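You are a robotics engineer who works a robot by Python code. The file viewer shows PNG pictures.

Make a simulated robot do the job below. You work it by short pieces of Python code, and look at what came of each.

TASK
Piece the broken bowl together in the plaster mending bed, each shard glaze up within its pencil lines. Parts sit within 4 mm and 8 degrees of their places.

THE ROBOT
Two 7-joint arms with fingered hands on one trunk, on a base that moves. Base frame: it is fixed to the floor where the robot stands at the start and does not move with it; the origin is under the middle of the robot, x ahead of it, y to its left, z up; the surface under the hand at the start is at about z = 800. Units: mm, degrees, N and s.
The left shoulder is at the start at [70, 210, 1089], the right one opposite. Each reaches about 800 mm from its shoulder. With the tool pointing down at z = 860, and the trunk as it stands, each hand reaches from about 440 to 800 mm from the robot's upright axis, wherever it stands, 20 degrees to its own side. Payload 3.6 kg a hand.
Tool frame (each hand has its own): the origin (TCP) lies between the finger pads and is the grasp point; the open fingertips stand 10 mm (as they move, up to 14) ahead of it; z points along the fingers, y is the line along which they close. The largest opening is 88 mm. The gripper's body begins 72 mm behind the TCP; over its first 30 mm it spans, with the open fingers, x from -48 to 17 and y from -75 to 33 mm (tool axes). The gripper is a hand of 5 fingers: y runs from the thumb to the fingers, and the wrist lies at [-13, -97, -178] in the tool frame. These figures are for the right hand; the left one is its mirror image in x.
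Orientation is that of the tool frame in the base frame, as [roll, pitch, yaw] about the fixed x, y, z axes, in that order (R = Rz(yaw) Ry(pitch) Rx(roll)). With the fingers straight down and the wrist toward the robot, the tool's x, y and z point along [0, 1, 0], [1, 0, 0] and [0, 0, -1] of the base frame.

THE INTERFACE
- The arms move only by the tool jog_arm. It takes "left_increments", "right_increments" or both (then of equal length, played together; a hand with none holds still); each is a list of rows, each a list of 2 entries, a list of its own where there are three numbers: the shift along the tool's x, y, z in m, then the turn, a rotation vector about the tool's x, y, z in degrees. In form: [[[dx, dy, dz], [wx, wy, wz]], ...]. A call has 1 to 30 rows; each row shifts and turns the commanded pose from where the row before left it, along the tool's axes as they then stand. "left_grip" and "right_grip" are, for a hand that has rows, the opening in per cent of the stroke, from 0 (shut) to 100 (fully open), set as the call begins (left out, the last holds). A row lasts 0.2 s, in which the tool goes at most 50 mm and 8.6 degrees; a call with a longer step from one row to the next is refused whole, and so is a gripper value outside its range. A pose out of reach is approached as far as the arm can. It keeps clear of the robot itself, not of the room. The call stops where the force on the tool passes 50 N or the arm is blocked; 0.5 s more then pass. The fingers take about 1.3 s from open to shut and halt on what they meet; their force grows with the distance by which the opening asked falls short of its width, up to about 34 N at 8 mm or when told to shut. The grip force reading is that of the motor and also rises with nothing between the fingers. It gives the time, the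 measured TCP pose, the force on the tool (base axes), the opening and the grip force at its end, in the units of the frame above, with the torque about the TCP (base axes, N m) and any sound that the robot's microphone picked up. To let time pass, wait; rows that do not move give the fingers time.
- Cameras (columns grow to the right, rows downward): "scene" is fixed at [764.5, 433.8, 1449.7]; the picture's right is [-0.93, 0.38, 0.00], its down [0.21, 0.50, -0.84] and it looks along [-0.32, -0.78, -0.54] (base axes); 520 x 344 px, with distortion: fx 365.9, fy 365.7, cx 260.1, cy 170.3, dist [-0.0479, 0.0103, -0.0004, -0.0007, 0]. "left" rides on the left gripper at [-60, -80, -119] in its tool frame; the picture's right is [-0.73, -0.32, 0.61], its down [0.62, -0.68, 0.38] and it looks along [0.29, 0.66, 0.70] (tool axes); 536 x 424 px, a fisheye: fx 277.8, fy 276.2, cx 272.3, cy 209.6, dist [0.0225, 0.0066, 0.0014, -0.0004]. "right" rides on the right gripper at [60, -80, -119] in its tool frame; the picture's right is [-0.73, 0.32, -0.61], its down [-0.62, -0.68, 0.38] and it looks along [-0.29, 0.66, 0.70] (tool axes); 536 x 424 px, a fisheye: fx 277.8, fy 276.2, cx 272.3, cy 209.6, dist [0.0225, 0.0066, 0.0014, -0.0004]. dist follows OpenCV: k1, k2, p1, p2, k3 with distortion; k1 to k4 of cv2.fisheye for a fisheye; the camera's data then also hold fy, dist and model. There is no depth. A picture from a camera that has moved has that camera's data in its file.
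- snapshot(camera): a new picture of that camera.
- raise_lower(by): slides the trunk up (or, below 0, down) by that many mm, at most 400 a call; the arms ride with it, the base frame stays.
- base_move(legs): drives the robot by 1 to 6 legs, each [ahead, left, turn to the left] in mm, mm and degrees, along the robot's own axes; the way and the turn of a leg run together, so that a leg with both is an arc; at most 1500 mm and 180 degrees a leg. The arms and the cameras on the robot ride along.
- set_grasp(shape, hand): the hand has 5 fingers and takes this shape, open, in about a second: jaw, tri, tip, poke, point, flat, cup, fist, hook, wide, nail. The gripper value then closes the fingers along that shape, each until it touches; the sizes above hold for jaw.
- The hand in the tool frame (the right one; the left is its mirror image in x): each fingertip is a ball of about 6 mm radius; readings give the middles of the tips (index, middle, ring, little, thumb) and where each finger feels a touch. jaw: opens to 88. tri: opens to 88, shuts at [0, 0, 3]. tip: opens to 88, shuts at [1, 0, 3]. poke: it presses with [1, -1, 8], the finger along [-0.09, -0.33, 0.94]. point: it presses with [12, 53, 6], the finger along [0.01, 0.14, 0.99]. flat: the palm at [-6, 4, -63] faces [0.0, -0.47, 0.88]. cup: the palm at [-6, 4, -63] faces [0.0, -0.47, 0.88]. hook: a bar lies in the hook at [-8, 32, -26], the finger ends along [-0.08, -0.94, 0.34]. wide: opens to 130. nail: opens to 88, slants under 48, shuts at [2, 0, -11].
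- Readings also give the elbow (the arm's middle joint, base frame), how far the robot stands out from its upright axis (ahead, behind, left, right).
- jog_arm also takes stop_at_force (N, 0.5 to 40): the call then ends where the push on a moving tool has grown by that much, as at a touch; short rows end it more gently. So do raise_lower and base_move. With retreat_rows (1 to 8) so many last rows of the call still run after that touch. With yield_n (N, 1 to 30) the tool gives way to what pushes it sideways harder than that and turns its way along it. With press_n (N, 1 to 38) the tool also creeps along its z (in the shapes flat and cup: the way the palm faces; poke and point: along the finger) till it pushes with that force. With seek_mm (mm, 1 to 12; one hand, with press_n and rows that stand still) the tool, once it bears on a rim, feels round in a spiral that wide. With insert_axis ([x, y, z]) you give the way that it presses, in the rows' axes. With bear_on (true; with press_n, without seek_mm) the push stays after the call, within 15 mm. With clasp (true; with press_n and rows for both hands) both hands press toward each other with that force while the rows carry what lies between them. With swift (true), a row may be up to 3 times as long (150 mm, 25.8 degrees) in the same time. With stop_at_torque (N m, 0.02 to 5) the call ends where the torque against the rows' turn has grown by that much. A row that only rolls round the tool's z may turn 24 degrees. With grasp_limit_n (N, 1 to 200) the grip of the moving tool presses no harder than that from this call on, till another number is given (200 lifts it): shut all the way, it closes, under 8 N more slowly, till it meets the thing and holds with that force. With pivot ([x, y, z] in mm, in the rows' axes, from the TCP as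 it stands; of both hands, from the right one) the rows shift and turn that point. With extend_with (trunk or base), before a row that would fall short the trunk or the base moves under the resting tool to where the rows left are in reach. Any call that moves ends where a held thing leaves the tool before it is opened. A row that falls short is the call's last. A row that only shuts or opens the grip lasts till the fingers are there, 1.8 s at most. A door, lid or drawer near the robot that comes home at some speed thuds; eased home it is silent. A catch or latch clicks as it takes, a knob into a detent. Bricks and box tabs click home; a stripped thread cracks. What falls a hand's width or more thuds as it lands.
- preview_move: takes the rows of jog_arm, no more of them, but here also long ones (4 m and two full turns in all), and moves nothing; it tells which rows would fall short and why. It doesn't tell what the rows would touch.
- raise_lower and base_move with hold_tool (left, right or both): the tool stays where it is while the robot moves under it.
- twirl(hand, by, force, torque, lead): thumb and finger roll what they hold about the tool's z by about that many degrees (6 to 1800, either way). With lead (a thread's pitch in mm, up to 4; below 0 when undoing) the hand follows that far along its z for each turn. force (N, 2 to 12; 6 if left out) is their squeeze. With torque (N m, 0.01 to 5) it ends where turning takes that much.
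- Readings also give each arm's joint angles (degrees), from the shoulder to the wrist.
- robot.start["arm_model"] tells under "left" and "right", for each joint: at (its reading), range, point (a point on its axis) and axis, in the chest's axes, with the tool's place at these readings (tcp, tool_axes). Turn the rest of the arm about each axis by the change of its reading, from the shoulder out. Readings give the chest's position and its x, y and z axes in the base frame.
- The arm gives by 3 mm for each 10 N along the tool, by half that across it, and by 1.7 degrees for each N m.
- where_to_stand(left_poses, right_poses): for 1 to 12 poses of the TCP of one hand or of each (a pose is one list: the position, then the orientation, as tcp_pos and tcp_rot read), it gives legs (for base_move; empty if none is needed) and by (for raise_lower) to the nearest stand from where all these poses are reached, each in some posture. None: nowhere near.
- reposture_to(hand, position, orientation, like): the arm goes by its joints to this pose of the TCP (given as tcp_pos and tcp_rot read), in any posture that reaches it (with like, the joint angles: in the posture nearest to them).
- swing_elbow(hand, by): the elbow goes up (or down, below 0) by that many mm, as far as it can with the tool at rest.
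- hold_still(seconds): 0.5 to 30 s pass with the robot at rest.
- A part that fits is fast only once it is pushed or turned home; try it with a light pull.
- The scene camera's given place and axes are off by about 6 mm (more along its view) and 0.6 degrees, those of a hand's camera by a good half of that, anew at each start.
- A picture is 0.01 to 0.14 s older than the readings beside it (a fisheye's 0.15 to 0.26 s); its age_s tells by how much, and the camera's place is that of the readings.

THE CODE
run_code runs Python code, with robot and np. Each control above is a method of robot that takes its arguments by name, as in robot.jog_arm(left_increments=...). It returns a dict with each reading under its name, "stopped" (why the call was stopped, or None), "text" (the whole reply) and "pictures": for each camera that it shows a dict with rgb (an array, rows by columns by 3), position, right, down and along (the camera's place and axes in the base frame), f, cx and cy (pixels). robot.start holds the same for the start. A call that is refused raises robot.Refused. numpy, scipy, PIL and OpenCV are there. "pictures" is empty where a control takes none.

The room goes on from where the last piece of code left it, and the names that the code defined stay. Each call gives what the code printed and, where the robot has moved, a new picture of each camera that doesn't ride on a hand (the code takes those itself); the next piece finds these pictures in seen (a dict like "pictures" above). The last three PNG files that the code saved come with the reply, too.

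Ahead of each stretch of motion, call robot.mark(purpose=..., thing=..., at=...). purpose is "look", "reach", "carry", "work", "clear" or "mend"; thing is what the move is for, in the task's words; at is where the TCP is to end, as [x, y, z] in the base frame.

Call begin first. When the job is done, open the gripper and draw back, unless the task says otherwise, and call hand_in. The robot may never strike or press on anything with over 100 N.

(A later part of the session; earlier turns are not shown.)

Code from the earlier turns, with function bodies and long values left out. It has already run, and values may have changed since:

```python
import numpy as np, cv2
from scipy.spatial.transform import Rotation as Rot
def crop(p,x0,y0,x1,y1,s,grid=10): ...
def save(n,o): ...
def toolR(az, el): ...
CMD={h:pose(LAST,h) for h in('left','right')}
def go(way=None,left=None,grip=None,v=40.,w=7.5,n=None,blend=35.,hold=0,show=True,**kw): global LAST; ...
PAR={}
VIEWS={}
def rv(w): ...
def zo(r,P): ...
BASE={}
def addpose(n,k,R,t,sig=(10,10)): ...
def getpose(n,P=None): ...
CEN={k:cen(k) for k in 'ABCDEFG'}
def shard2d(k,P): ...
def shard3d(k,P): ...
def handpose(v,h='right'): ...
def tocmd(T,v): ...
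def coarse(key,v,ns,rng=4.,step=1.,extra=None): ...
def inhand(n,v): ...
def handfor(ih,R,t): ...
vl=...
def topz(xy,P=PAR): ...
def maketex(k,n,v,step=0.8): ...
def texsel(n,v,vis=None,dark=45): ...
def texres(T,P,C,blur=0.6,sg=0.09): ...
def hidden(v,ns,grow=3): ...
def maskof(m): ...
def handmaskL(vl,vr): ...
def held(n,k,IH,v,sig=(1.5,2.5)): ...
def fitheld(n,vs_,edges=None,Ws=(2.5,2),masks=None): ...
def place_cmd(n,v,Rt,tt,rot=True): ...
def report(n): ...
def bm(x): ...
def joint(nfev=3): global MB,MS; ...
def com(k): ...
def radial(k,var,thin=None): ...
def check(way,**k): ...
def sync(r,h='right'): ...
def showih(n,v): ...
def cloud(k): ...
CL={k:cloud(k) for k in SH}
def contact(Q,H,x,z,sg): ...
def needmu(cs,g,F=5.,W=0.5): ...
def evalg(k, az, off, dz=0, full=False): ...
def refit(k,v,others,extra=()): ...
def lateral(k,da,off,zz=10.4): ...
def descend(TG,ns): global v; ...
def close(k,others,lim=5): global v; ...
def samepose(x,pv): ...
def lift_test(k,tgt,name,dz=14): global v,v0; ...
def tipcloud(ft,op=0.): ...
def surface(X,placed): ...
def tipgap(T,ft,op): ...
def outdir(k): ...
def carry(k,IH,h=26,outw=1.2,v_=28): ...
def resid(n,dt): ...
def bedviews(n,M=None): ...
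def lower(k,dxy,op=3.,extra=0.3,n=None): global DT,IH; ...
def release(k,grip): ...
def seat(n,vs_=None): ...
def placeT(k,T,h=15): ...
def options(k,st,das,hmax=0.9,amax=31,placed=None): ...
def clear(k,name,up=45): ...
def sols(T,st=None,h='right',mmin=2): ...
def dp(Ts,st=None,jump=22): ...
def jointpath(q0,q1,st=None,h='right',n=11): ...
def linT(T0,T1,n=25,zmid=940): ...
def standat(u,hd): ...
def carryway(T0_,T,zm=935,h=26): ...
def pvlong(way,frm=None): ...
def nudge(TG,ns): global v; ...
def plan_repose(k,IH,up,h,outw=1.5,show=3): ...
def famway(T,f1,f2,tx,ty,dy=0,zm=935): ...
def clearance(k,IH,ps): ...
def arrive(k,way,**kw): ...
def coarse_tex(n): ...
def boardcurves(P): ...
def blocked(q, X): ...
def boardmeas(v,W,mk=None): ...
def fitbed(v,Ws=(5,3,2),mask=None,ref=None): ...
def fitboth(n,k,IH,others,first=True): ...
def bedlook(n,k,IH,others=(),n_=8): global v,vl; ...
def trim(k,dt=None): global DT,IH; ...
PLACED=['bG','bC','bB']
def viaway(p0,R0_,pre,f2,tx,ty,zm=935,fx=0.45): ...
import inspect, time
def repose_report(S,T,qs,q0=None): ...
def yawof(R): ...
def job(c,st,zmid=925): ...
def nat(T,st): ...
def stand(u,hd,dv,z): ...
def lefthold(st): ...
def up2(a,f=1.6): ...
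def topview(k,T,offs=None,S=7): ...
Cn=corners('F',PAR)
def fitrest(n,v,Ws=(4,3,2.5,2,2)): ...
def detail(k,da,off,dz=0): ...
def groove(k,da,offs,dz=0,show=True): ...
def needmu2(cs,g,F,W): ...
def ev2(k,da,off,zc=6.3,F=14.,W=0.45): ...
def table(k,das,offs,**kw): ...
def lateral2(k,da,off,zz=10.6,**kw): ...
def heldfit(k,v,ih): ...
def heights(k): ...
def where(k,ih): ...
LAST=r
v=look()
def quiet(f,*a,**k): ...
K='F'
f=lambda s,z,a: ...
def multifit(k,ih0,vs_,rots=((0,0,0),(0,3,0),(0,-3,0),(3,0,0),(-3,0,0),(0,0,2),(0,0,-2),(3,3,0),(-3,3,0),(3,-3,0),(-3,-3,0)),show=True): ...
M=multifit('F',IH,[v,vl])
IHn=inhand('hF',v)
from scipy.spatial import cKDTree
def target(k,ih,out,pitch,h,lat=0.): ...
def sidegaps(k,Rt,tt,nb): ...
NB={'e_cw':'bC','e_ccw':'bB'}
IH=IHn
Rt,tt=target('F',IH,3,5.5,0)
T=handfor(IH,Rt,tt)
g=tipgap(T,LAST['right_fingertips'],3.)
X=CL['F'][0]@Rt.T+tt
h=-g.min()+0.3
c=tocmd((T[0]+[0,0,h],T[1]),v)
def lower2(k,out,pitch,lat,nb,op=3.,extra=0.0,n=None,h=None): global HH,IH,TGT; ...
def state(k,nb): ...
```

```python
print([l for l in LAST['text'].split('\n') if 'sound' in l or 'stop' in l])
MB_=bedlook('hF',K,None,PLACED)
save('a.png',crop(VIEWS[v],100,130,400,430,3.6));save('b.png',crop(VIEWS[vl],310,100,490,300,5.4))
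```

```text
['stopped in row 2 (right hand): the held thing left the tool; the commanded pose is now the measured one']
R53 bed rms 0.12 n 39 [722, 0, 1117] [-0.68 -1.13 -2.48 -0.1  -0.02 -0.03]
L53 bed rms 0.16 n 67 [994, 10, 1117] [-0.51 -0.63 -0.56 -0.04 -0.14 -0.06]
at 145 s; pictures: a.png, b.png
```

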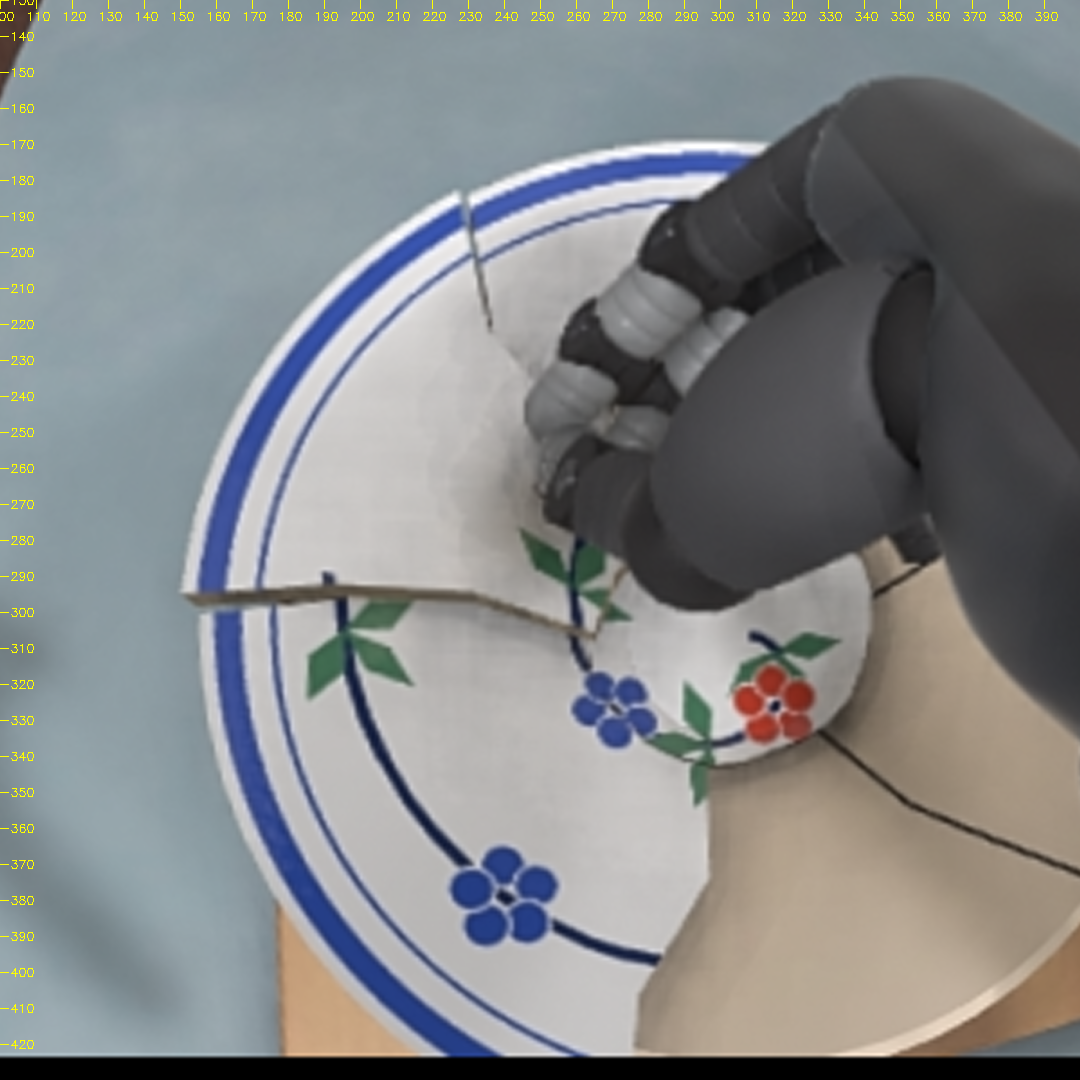

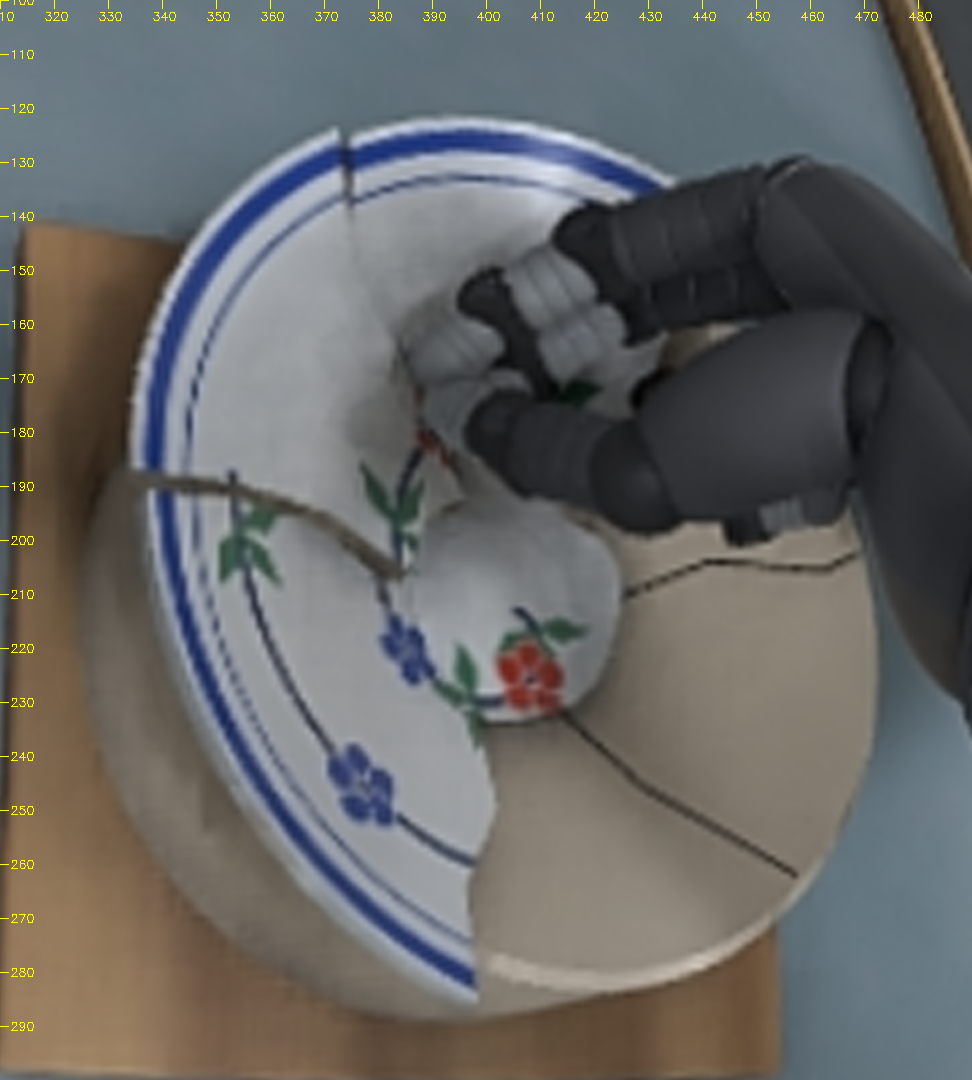

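```python
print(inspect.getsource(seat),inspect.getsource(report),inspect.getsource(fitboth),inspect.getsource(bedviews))
def multiseat(n,k,inits,vs_):
    outs=[]
    for R,t in inits:
        addpose(n,k,R,t,(5,6));M,s=quiet(fitheld,n,vs_,Ws=(4,3,2.5,2,2));outs.append((sum(len(m[2]) for m in M),float(s.split()[2]),getpose(n)));print(outs[-1][:2],end=' ');report(n)
    outs.sort(key=lambda o:o[1]-o[0]*0.002);addpose(n,k,*outs[0][2],(3,4));return fitheld(n,vs_)
o=outdir('F');tg=np.array([-o[1],o[0],0]);sl_=np.array([o[0],o[1],0.618])/np.hypot(1,0.618);inits=[]
for roll,pit,up,lat in((0,0,2,1),(4,2,3,1),(5,5,3,1.5),(-4,2,3,1),(3,3,4,0),(6,3,3,2)):
    R=rv(sl_*roll+tg*pit);inits.append((R,PAR['bed']+CEN['F']-R@CEN['F']+[0,0,up]+lat*tg+0.5*o))
M=multiseat('bF','F',inits,[v,vl]);report('bF');bedviews('bF',M)
R,t=getpose('bF');print('corners off (cw rim, ccw rim, cw in, ccw in order as model)',((Cn@R.T+t-PAR['bed']-Cn)@np.c_[o,tg,[0,0,1]]).round(1));print(Cn@np.c_[o,tg,[0,0,1]]);print(sidegaps('F',R,t,NB))
```

```text
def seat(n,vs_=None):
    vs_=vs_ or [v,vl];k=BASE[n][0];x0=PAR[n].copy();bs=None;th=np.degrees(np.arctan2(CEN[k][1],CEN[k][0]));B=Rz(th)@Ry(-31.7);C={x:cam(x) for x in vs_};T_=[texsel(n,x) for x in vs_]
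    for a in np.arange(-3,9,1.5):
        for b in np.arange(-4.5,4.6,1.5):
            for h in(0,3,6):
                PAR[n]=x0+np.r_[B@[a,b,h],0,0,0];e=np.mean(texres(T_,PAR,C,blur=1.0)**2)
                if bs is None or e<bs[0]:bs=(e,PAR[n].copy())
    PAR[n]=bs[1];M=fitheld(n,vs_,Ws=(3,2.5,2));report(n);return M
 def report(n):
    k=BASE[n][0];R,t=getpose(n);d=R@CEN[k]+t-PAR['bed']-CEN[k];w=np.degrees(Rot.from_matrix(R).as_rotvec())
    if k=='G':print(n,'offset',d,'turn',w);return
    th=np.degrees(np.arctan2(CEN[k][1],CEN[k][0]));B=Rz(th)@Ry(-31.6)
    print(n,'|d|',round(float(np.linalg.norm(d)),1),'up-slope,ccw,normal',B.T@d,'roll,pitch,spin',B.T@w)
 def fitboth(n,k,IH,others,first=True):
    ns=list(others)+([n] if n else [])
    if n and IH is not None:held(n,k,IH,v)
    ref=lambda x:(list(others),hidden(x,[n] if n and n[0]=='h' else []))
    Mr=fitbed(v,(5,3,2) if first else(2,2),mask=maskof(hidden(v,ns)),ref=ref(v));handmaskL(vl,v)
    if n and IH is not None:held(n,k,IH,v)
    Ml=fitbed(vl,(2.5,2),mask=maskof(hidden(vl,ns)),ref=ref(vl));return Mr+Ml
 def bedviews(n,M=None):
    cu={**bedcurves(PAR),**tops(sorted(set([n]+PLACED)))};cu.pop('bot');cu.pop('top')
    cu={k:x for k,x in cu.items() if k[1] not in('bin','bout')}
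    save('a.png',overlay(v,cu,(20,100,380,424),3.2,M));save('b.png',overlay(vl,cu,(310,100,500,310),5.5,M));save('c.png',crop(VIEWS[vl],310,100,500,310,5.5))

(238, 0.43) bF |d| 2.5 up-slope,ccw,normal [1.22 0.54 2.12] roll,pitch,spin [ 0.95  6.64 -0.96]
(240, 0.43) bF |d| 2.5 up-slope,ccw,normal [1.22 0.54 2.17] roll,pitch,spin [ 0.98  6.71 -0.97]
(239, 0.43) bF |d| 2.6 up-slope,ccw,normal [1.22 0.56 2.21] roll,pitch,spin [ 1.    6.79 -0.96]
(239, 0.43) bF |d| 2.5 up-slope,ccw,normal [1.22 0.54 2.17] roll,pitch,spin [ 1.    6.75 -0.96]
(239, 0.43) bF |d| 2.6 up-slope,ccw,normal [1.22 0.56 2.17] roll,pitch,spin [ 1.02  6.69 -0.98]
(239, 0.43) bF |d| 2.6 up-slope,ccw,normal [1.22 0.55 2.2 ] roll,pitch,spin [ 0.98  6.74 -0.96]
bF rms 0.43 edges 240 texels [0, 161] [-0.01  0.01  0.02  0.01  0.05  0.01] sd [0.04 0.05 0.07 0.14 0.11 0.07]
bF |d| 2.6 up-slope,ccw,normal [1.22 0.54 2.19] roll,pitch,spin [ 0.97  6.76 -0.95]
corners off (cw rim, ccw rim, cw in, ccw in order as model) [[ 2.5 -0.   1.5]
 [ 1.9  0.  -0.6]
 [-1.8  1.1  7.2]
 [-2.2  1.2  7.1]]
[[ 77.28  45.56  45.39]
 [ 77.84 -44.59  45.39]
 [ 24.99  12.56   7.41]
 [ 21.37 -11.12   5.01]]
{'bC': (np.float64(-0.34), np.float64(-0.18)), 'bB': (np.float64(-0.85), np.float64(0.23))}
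at 145 s; pictures: a.png, b.png, c.png
```

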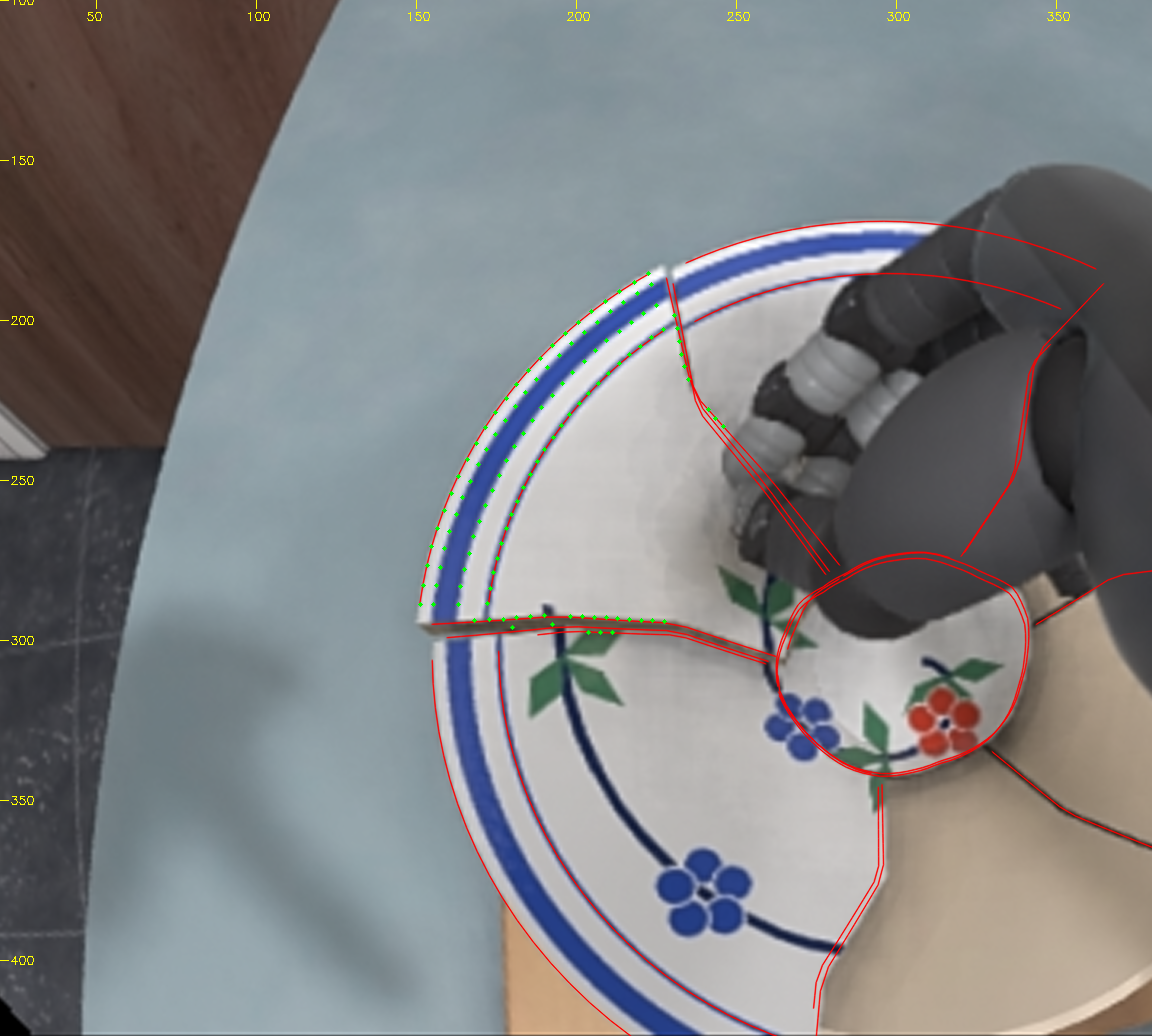

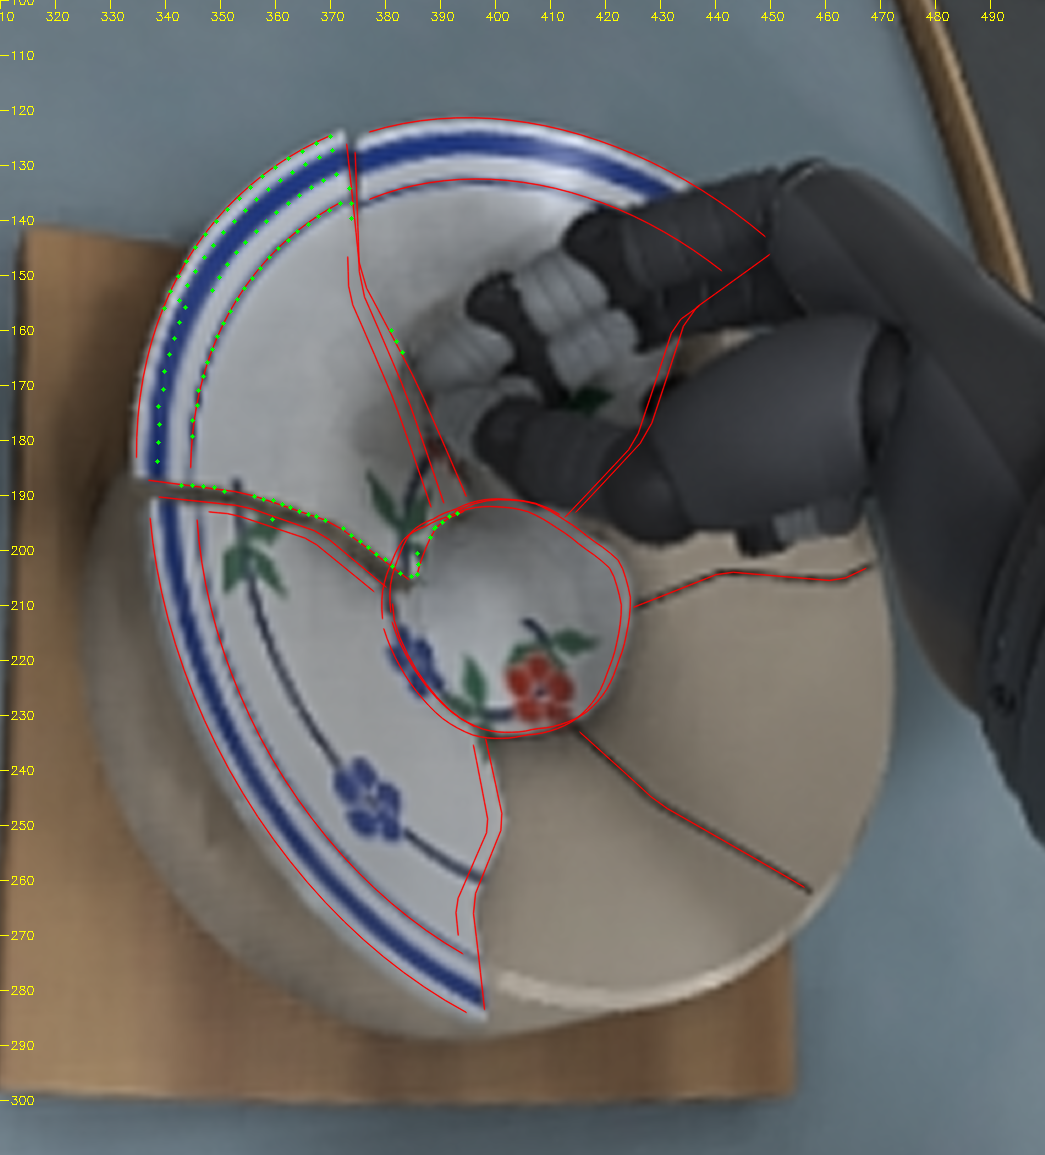

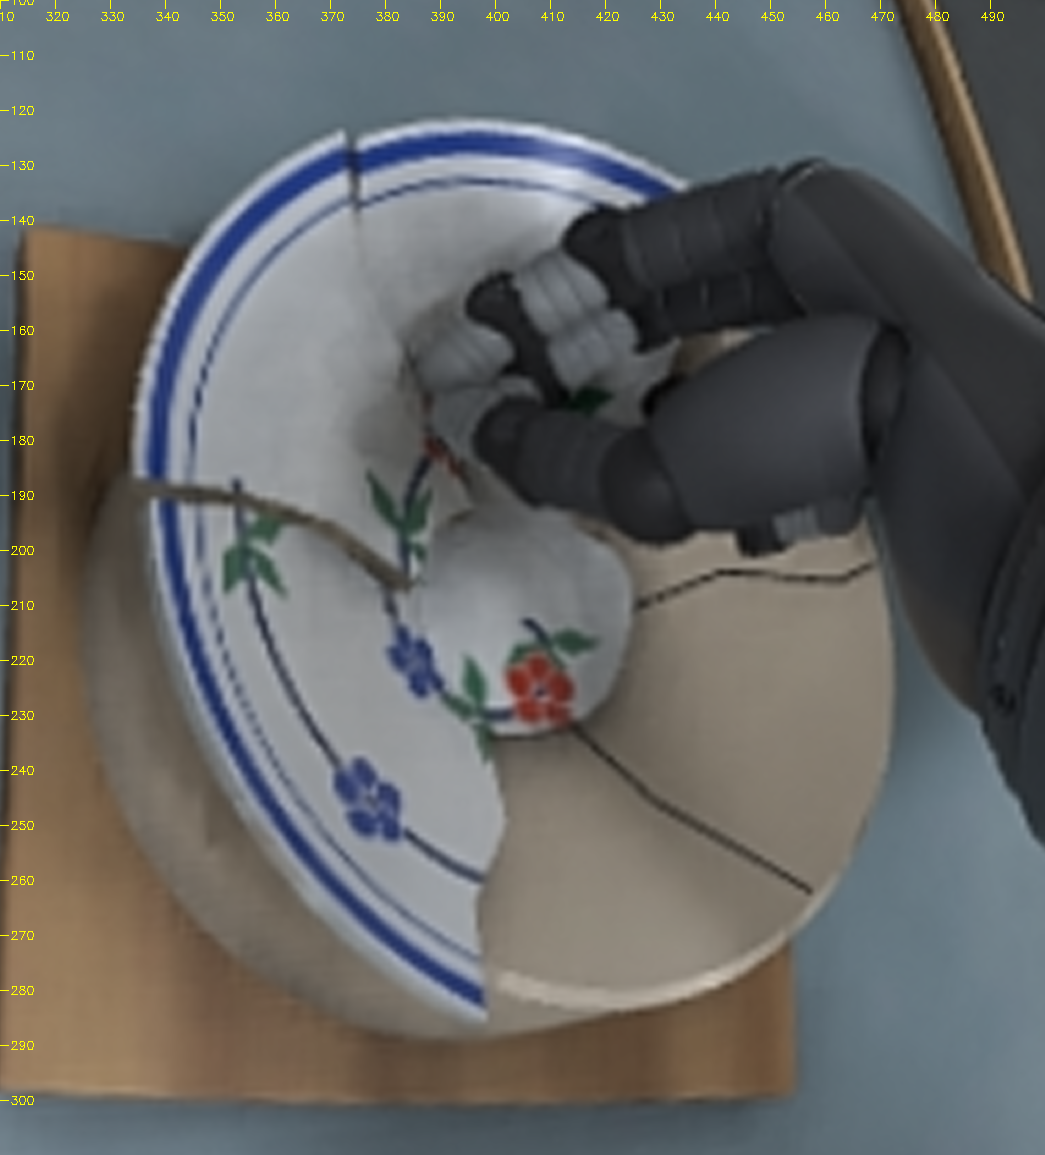

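```python
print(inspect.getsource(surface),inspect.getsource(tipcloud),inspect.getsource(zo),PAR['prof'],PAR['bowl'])
B3=np.c_[o,tg,[0,0,1]];cu=shard3d('F',PAR);R,t=getpose('bF')
for e in('e_in','e_in_b'):print(e,((cu[e]@R.T+t-PAR['bed'])@B3)[::5].round(1).tolist())
print('nominal',(cu['e_in']@B3)[::5].round(1).tolist())
rr_=np.arange(0,30,3.);print(np.c_[rr_,surface(PAR['bed']+rr_[:,None]*o,PLACED)-PAR['bed'][2]].round(1).tolist())
```

```text
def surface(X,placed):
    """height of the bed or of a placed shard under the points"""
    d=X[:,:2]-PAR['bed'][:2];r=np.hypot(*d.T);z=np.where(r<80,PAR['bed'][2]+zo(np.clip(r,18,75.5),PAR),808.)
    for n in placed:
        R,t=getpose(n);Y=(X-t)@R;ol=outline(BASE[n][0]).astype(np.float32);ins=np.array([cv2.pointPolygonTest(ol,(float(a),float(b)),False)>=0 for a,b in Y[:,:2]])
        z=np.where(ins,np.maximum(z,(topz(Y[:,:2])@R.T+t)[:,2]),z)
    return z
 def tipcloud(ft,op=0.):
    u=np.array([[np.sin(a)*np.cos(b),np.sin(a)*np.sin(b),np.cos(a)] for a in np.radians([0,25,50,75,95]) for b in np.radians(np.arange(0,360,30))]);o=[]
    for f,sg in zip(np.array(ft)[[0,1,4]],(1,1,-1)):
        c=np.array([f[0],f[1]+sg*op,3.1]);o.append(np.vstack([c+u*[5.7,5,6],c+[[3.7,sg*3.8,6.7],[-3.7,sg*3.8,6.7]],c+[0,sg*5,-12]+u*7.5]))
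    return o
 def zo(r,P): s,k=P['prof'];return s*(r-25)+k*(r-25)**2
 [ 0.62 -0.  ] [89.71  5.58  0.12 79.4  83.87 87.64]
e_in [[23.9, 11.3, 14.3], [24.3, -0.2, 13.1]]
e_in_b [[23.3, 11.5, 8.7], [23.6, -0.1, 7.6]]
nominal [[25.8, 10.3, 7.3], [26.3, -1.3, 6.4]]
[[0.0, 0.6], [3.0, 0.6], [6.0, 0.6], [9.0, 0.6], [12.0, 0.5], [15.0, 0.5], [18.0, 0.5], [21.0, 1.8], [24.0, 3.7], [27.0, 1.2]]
at 145 s; pictures: none, as the robot has not moved
```

```python
Rv=toolR(np.degrees(np.arctan2(o[1],o[0]))-90,0.);print(Rv.round(2),o)
def idxpose(oo,tt_,zz,R=Rv):
    f=np.array(LAST['right_fingertips'][0]);f[2]=3.1;return (PAR['bed']+B3@[oo,tt_,zz]-R@f,R)
T1=idxpose(13.5,0.5,12.3);via=idxpose(13,0.5,31)
way=[tocmd(via,v),tocmd(T1,v)]
if check(way,v=12,blend=8):
    robot.mark(purpose='mend',thing='flared wall shard riding on the foot',at=[float(a) for a in idxpose(22,0.5,12)[0]])
    r=go(way,v=12,blend=8,hold=1,grasp_limit_n=5)
    MB_=bedlook('bF',K,None,PLACED);M=fitheld('bF',[v,vl]);report('bF');bedviews('bF',M)
    a=handpose(v);f=np.array(LAST['right_fingertips'])[[0,1,4]];f[:,2]=3.1;print('tips (out,ccw,up)',((f@a[1].T+a[0]-PAR['bed'])@B3).round(1).tolist())
```

```text
[[ 0.77 -0.64  0.  ]
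 [-0.64 -0.77 -0.  ]
 [ 0.    0.   -1.  ]] [ 0.77 -0.64  0.  ]
every row is in reach
right meas-cmd [ 0.1 -1.5 -0.1] [-0.04  0.07 -0.02]
t 147.2 stopped None {'right_tcp_pos': [868.2, -262.4, 855.2], 'right_tcp_rot': [-179.9, 0.0, -39.6], 'right_contact_force': [0.5, -0.2, -0.6], 'right_wrist_torque': [-0.01, -0.02, -0.01], 'right_gripper_width': 0.0, 'right_finger_force': 4.9, 'right_shape': 'tri', 'right_fingertips': [[6.4, 1.1, 3.2], [-8.8, 1.2, 3.1], [-20.7, -4.0, -54.2], [-30.8, -4.8, -59.1], [-0.2, -4.5, 1.6]], 'right_joint angles': [87.6, 19.7, -132.4, 85.4, 68.3, -78.0, 152.3], 'right_elbow': [704.0, -189.7, 1233.4], "right joints allow a turn about the tool's z of": [50.0, -220.0], 'chest position': [735.3, 274.3, 1267.0]}
R54 bed rms 0.18 n 47 [162, 664, 1117] [-0.41  0.47  0.06  0.05 -0.01 -0.01]
L54 bed rms 0.19 n 29 [0, 0, 410] [-0.88 -0.84 -0.71 -0.04 -0.17 -0.06]
bF rms 0.43 edges 184 texels [185, 0] [-0.01 -0.14 -0.19  0.42  0.1  -0.05] sd [0.02 0.02 0.03 0.1  0.04 0.06]
bF |d| 2.3 up-slope,ccw,normal [1.19 0.42 1.96] roll,pitch,spin [ 1.18  7.06 -1.13]
tips (out,ccw,up) [[13.6, 2.8, 14.0], [-1.6, 2.7, 14.0], [7.0, 8.4, 14.0]]
at 147 s; pictures: scene, a.png, b.png, c.png
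```

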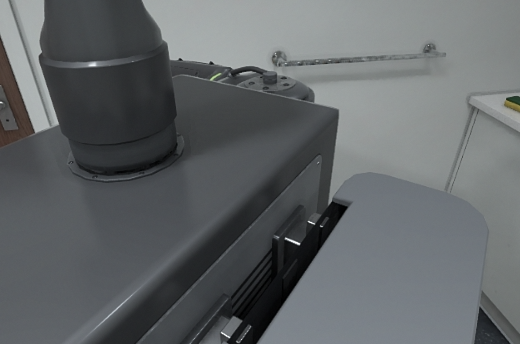

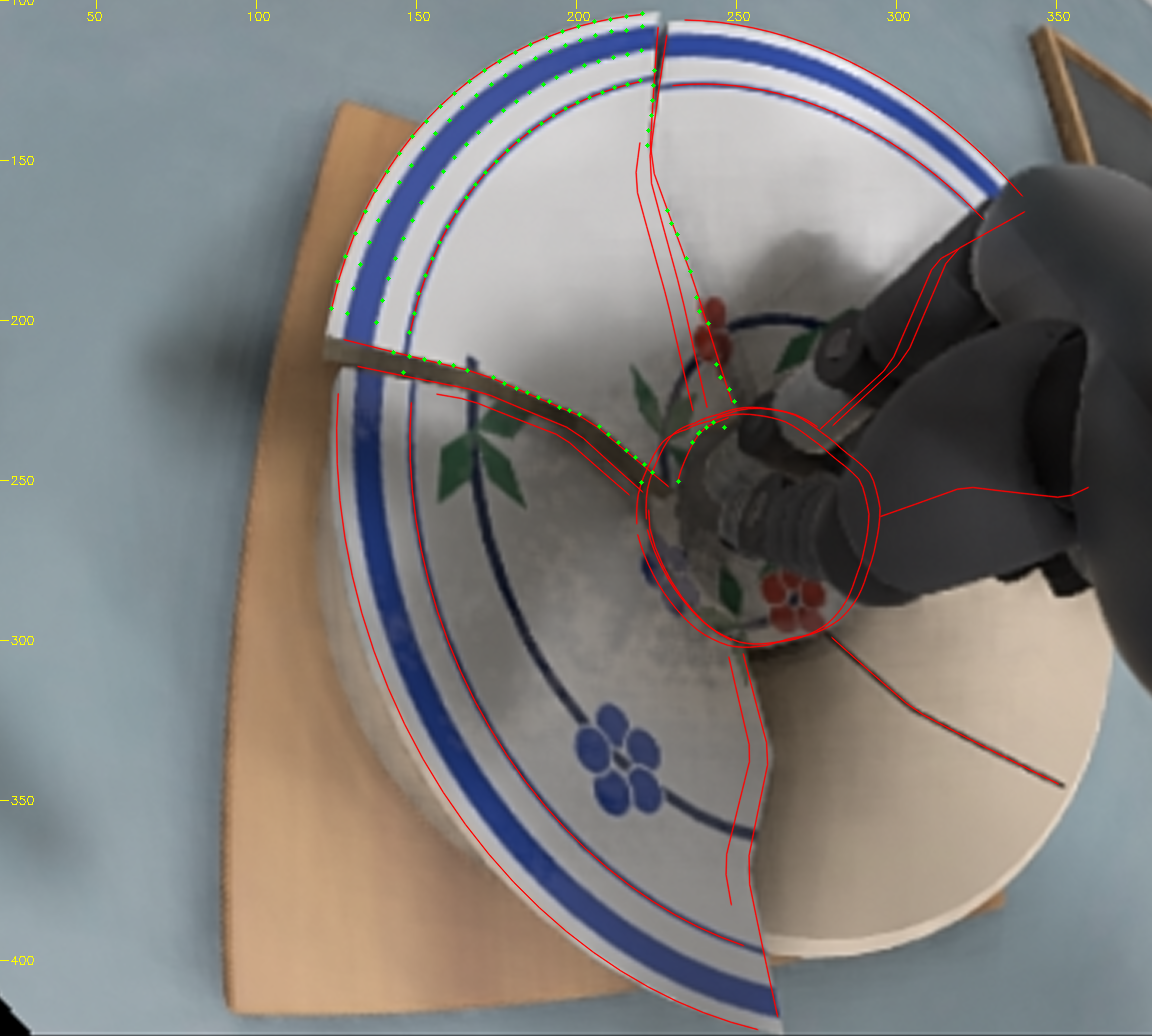

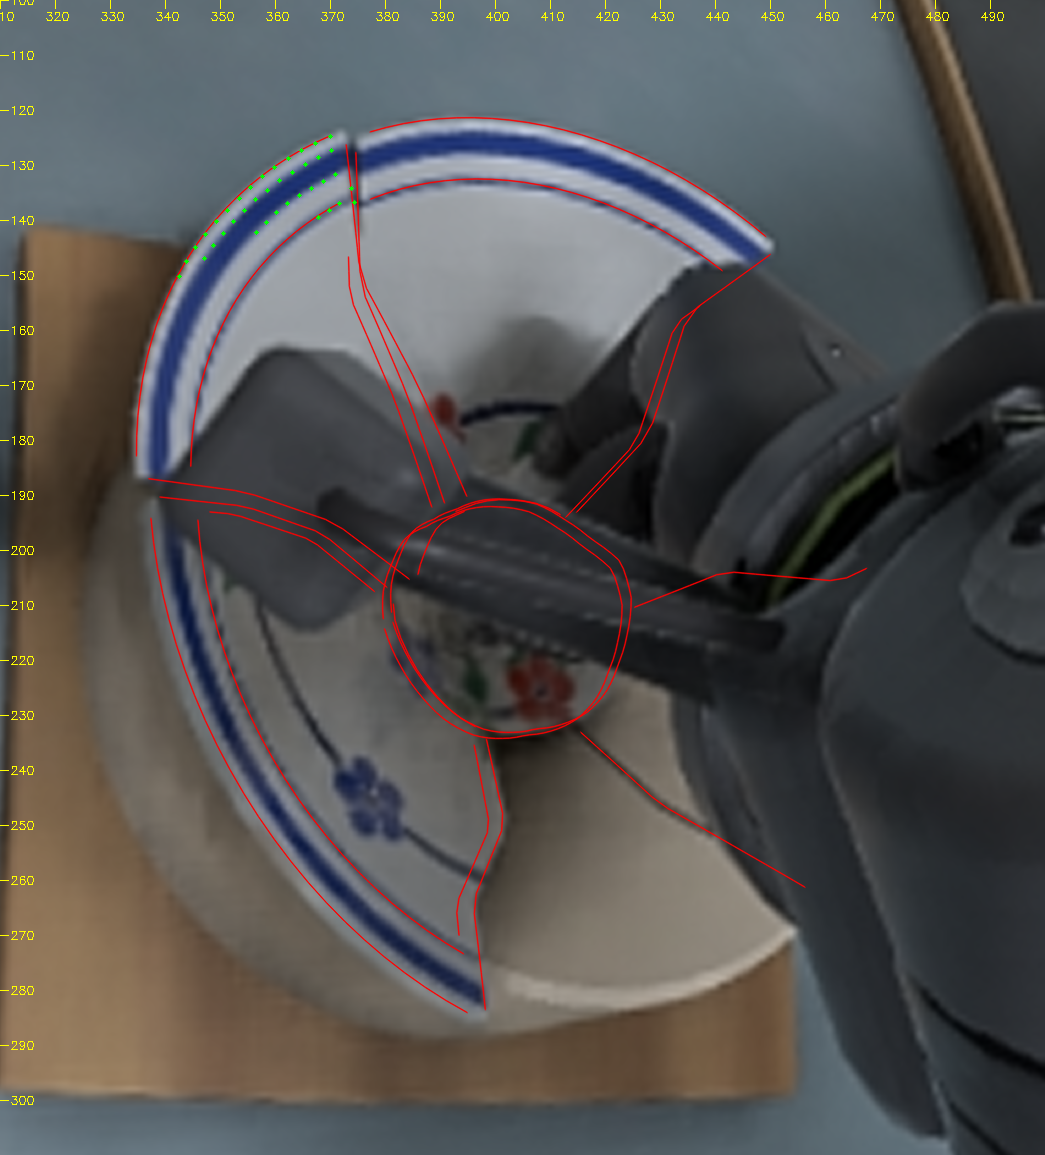

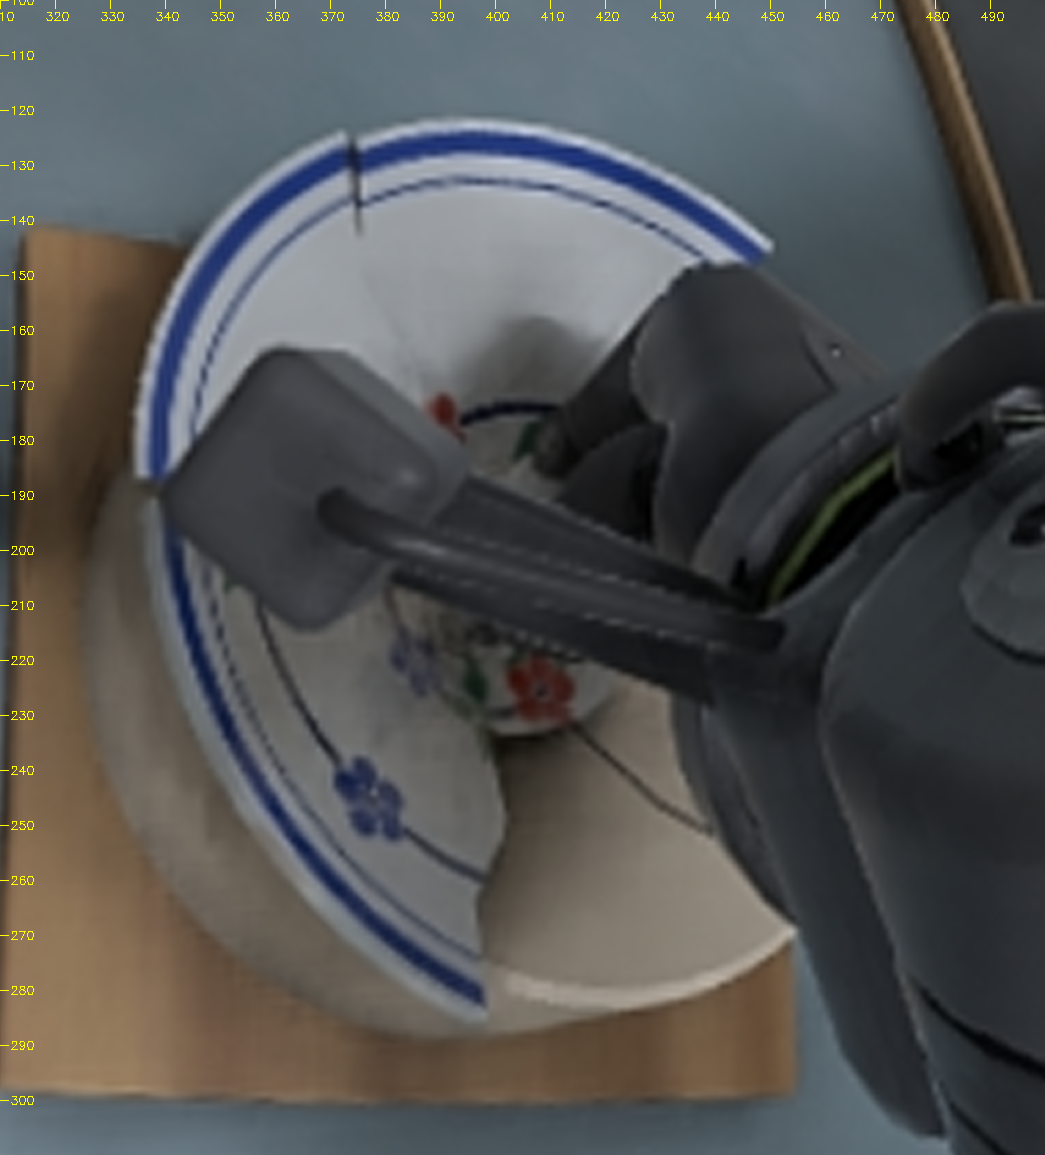

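```python
way=[tocmd(idxpose(15.5,2,11.5),v),tocmd(idxpose(22,1.5,11.7),v)]
r=go(way,v=2.5,blend=0.5,hold=2,stop_at_force=4)
MB_=bedlook('bF',K,None,PLACED)
inits=[getpose('bF')]+[(np.eye(3),PAR['bed']+d*o+[0,0,0.618*d]) for d in(0.5,2.5)]
M=multiseat('bF','F',inits,[v,vl]);report('bF');bedviews('bF',M)
a=handpose(v);f=np.array(LAST['right_fingertips'])[[0,1,4]];f[:,2]=3.1;print('tips (out,ccw,up)',((f@a[1].T+a[0]-PAR['bed'])@B3).round(1).tolist())
R,t=getpose('bF');print('corners off',((Cn@R.T+t-PAR['bed']-Cn)@B3).round(1).tolist(),sidegaps('F',R,t,NB))
save('c.png',crop(VIEWS[v],110,90,340,330,4.5))
```

```text
right meas-cmd [0.8 0.7 0.6] [ 0.   -0.1  -0.19]
t 149.0 stopped None {'right_tcp_pos': [874.5, -266.6, 853.5], 'right_tcp_rot': [-179.9, -0.1, -39.6], 'right_contact_force': [-1.9, 0.9, 3.4], 'right_mean force': [-0.83, 0.95, 2.02], 'right_wrist_torque': [-0.01, 0.01, -0.02], 'right_gripper_width': 0.0, 'right_finger_force': 5.6, 'right_shape': 'tri', 'right_fingertips': [[6.4, 1.1, 3.2], [-8.8, 1.2, 3.1], [-20.7, -4.0, -54.2], [-30.8, -4.8, -59.1], [-0.2, -4.5, 1.6]], 'right_joint angles': [86.9, 18.8, -131.8, 82.6, 68.6, -77.7, 150.6], 'right_elbow': [709.0, -186.3, 1227.6], "right joints allow a turn about the tool's z of": [50.0, -210.0], 'chest position': [733.3, 275.3, 1267.1]}
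R55 bed rms 0.12 n 41 [33, 415, 1116] [-0.25 -0.35 -1.25 -0.09 -0.14  0.11]
L55 bed rms 0.15 n 25 [0, 0, 485] [-0.63 -1.2  -0.81 -0.03 -0.13 -0.08]
(51, 0.67) bF |d| 2.5 up-slope,ccw,normal [0.36 0.87 2.27] roll,pitch,spin [-2.71  4.97 -3.74]
(135, 0.45) bF |d| 0.7 up-slope,ccw,normal [-0.66  0.31  0.01] roll,pitch,spin [ 0.3  -1.69 -0.23]
(22, 0.7) bF |d| 2.8 up-slope,ccw,normal [2.79 0.04 0.11] roll,pitch,spin [ 1.05 -0.49  0.48]
bF rms 0.45 edges 135 texels [185, 0] [-0.08 -0.06 -0.11  0.03  0.13  0.03] sd [0.02 0.03 0.04 0.07 0.04 0.04]
bF |d| 0.8 up-slope,ccw,normal [-0.74  0.22 -0.07] roll,pitch,spin [ 0.26 -1.58 -0.18]
tips (out,ccw,up) [[21.7, 2.6, 12.5], [6.5, 2.5, 12.5], [15.1, 8.2, 12.5]]
corners off [[-1.2, 0.1, 0.2], [-1.2, 0.1, -0.2], [-0.1, 0.3, -1.4], [-0.0, 0.3, -1.6]] {'bC': (np.float64(-1.1), np.float64(-0.6)), 'bB': (np.float64(-0.11), np.float64(0.24))}
at 149 s; pictures: scene, a.png, b.png, c.png
```

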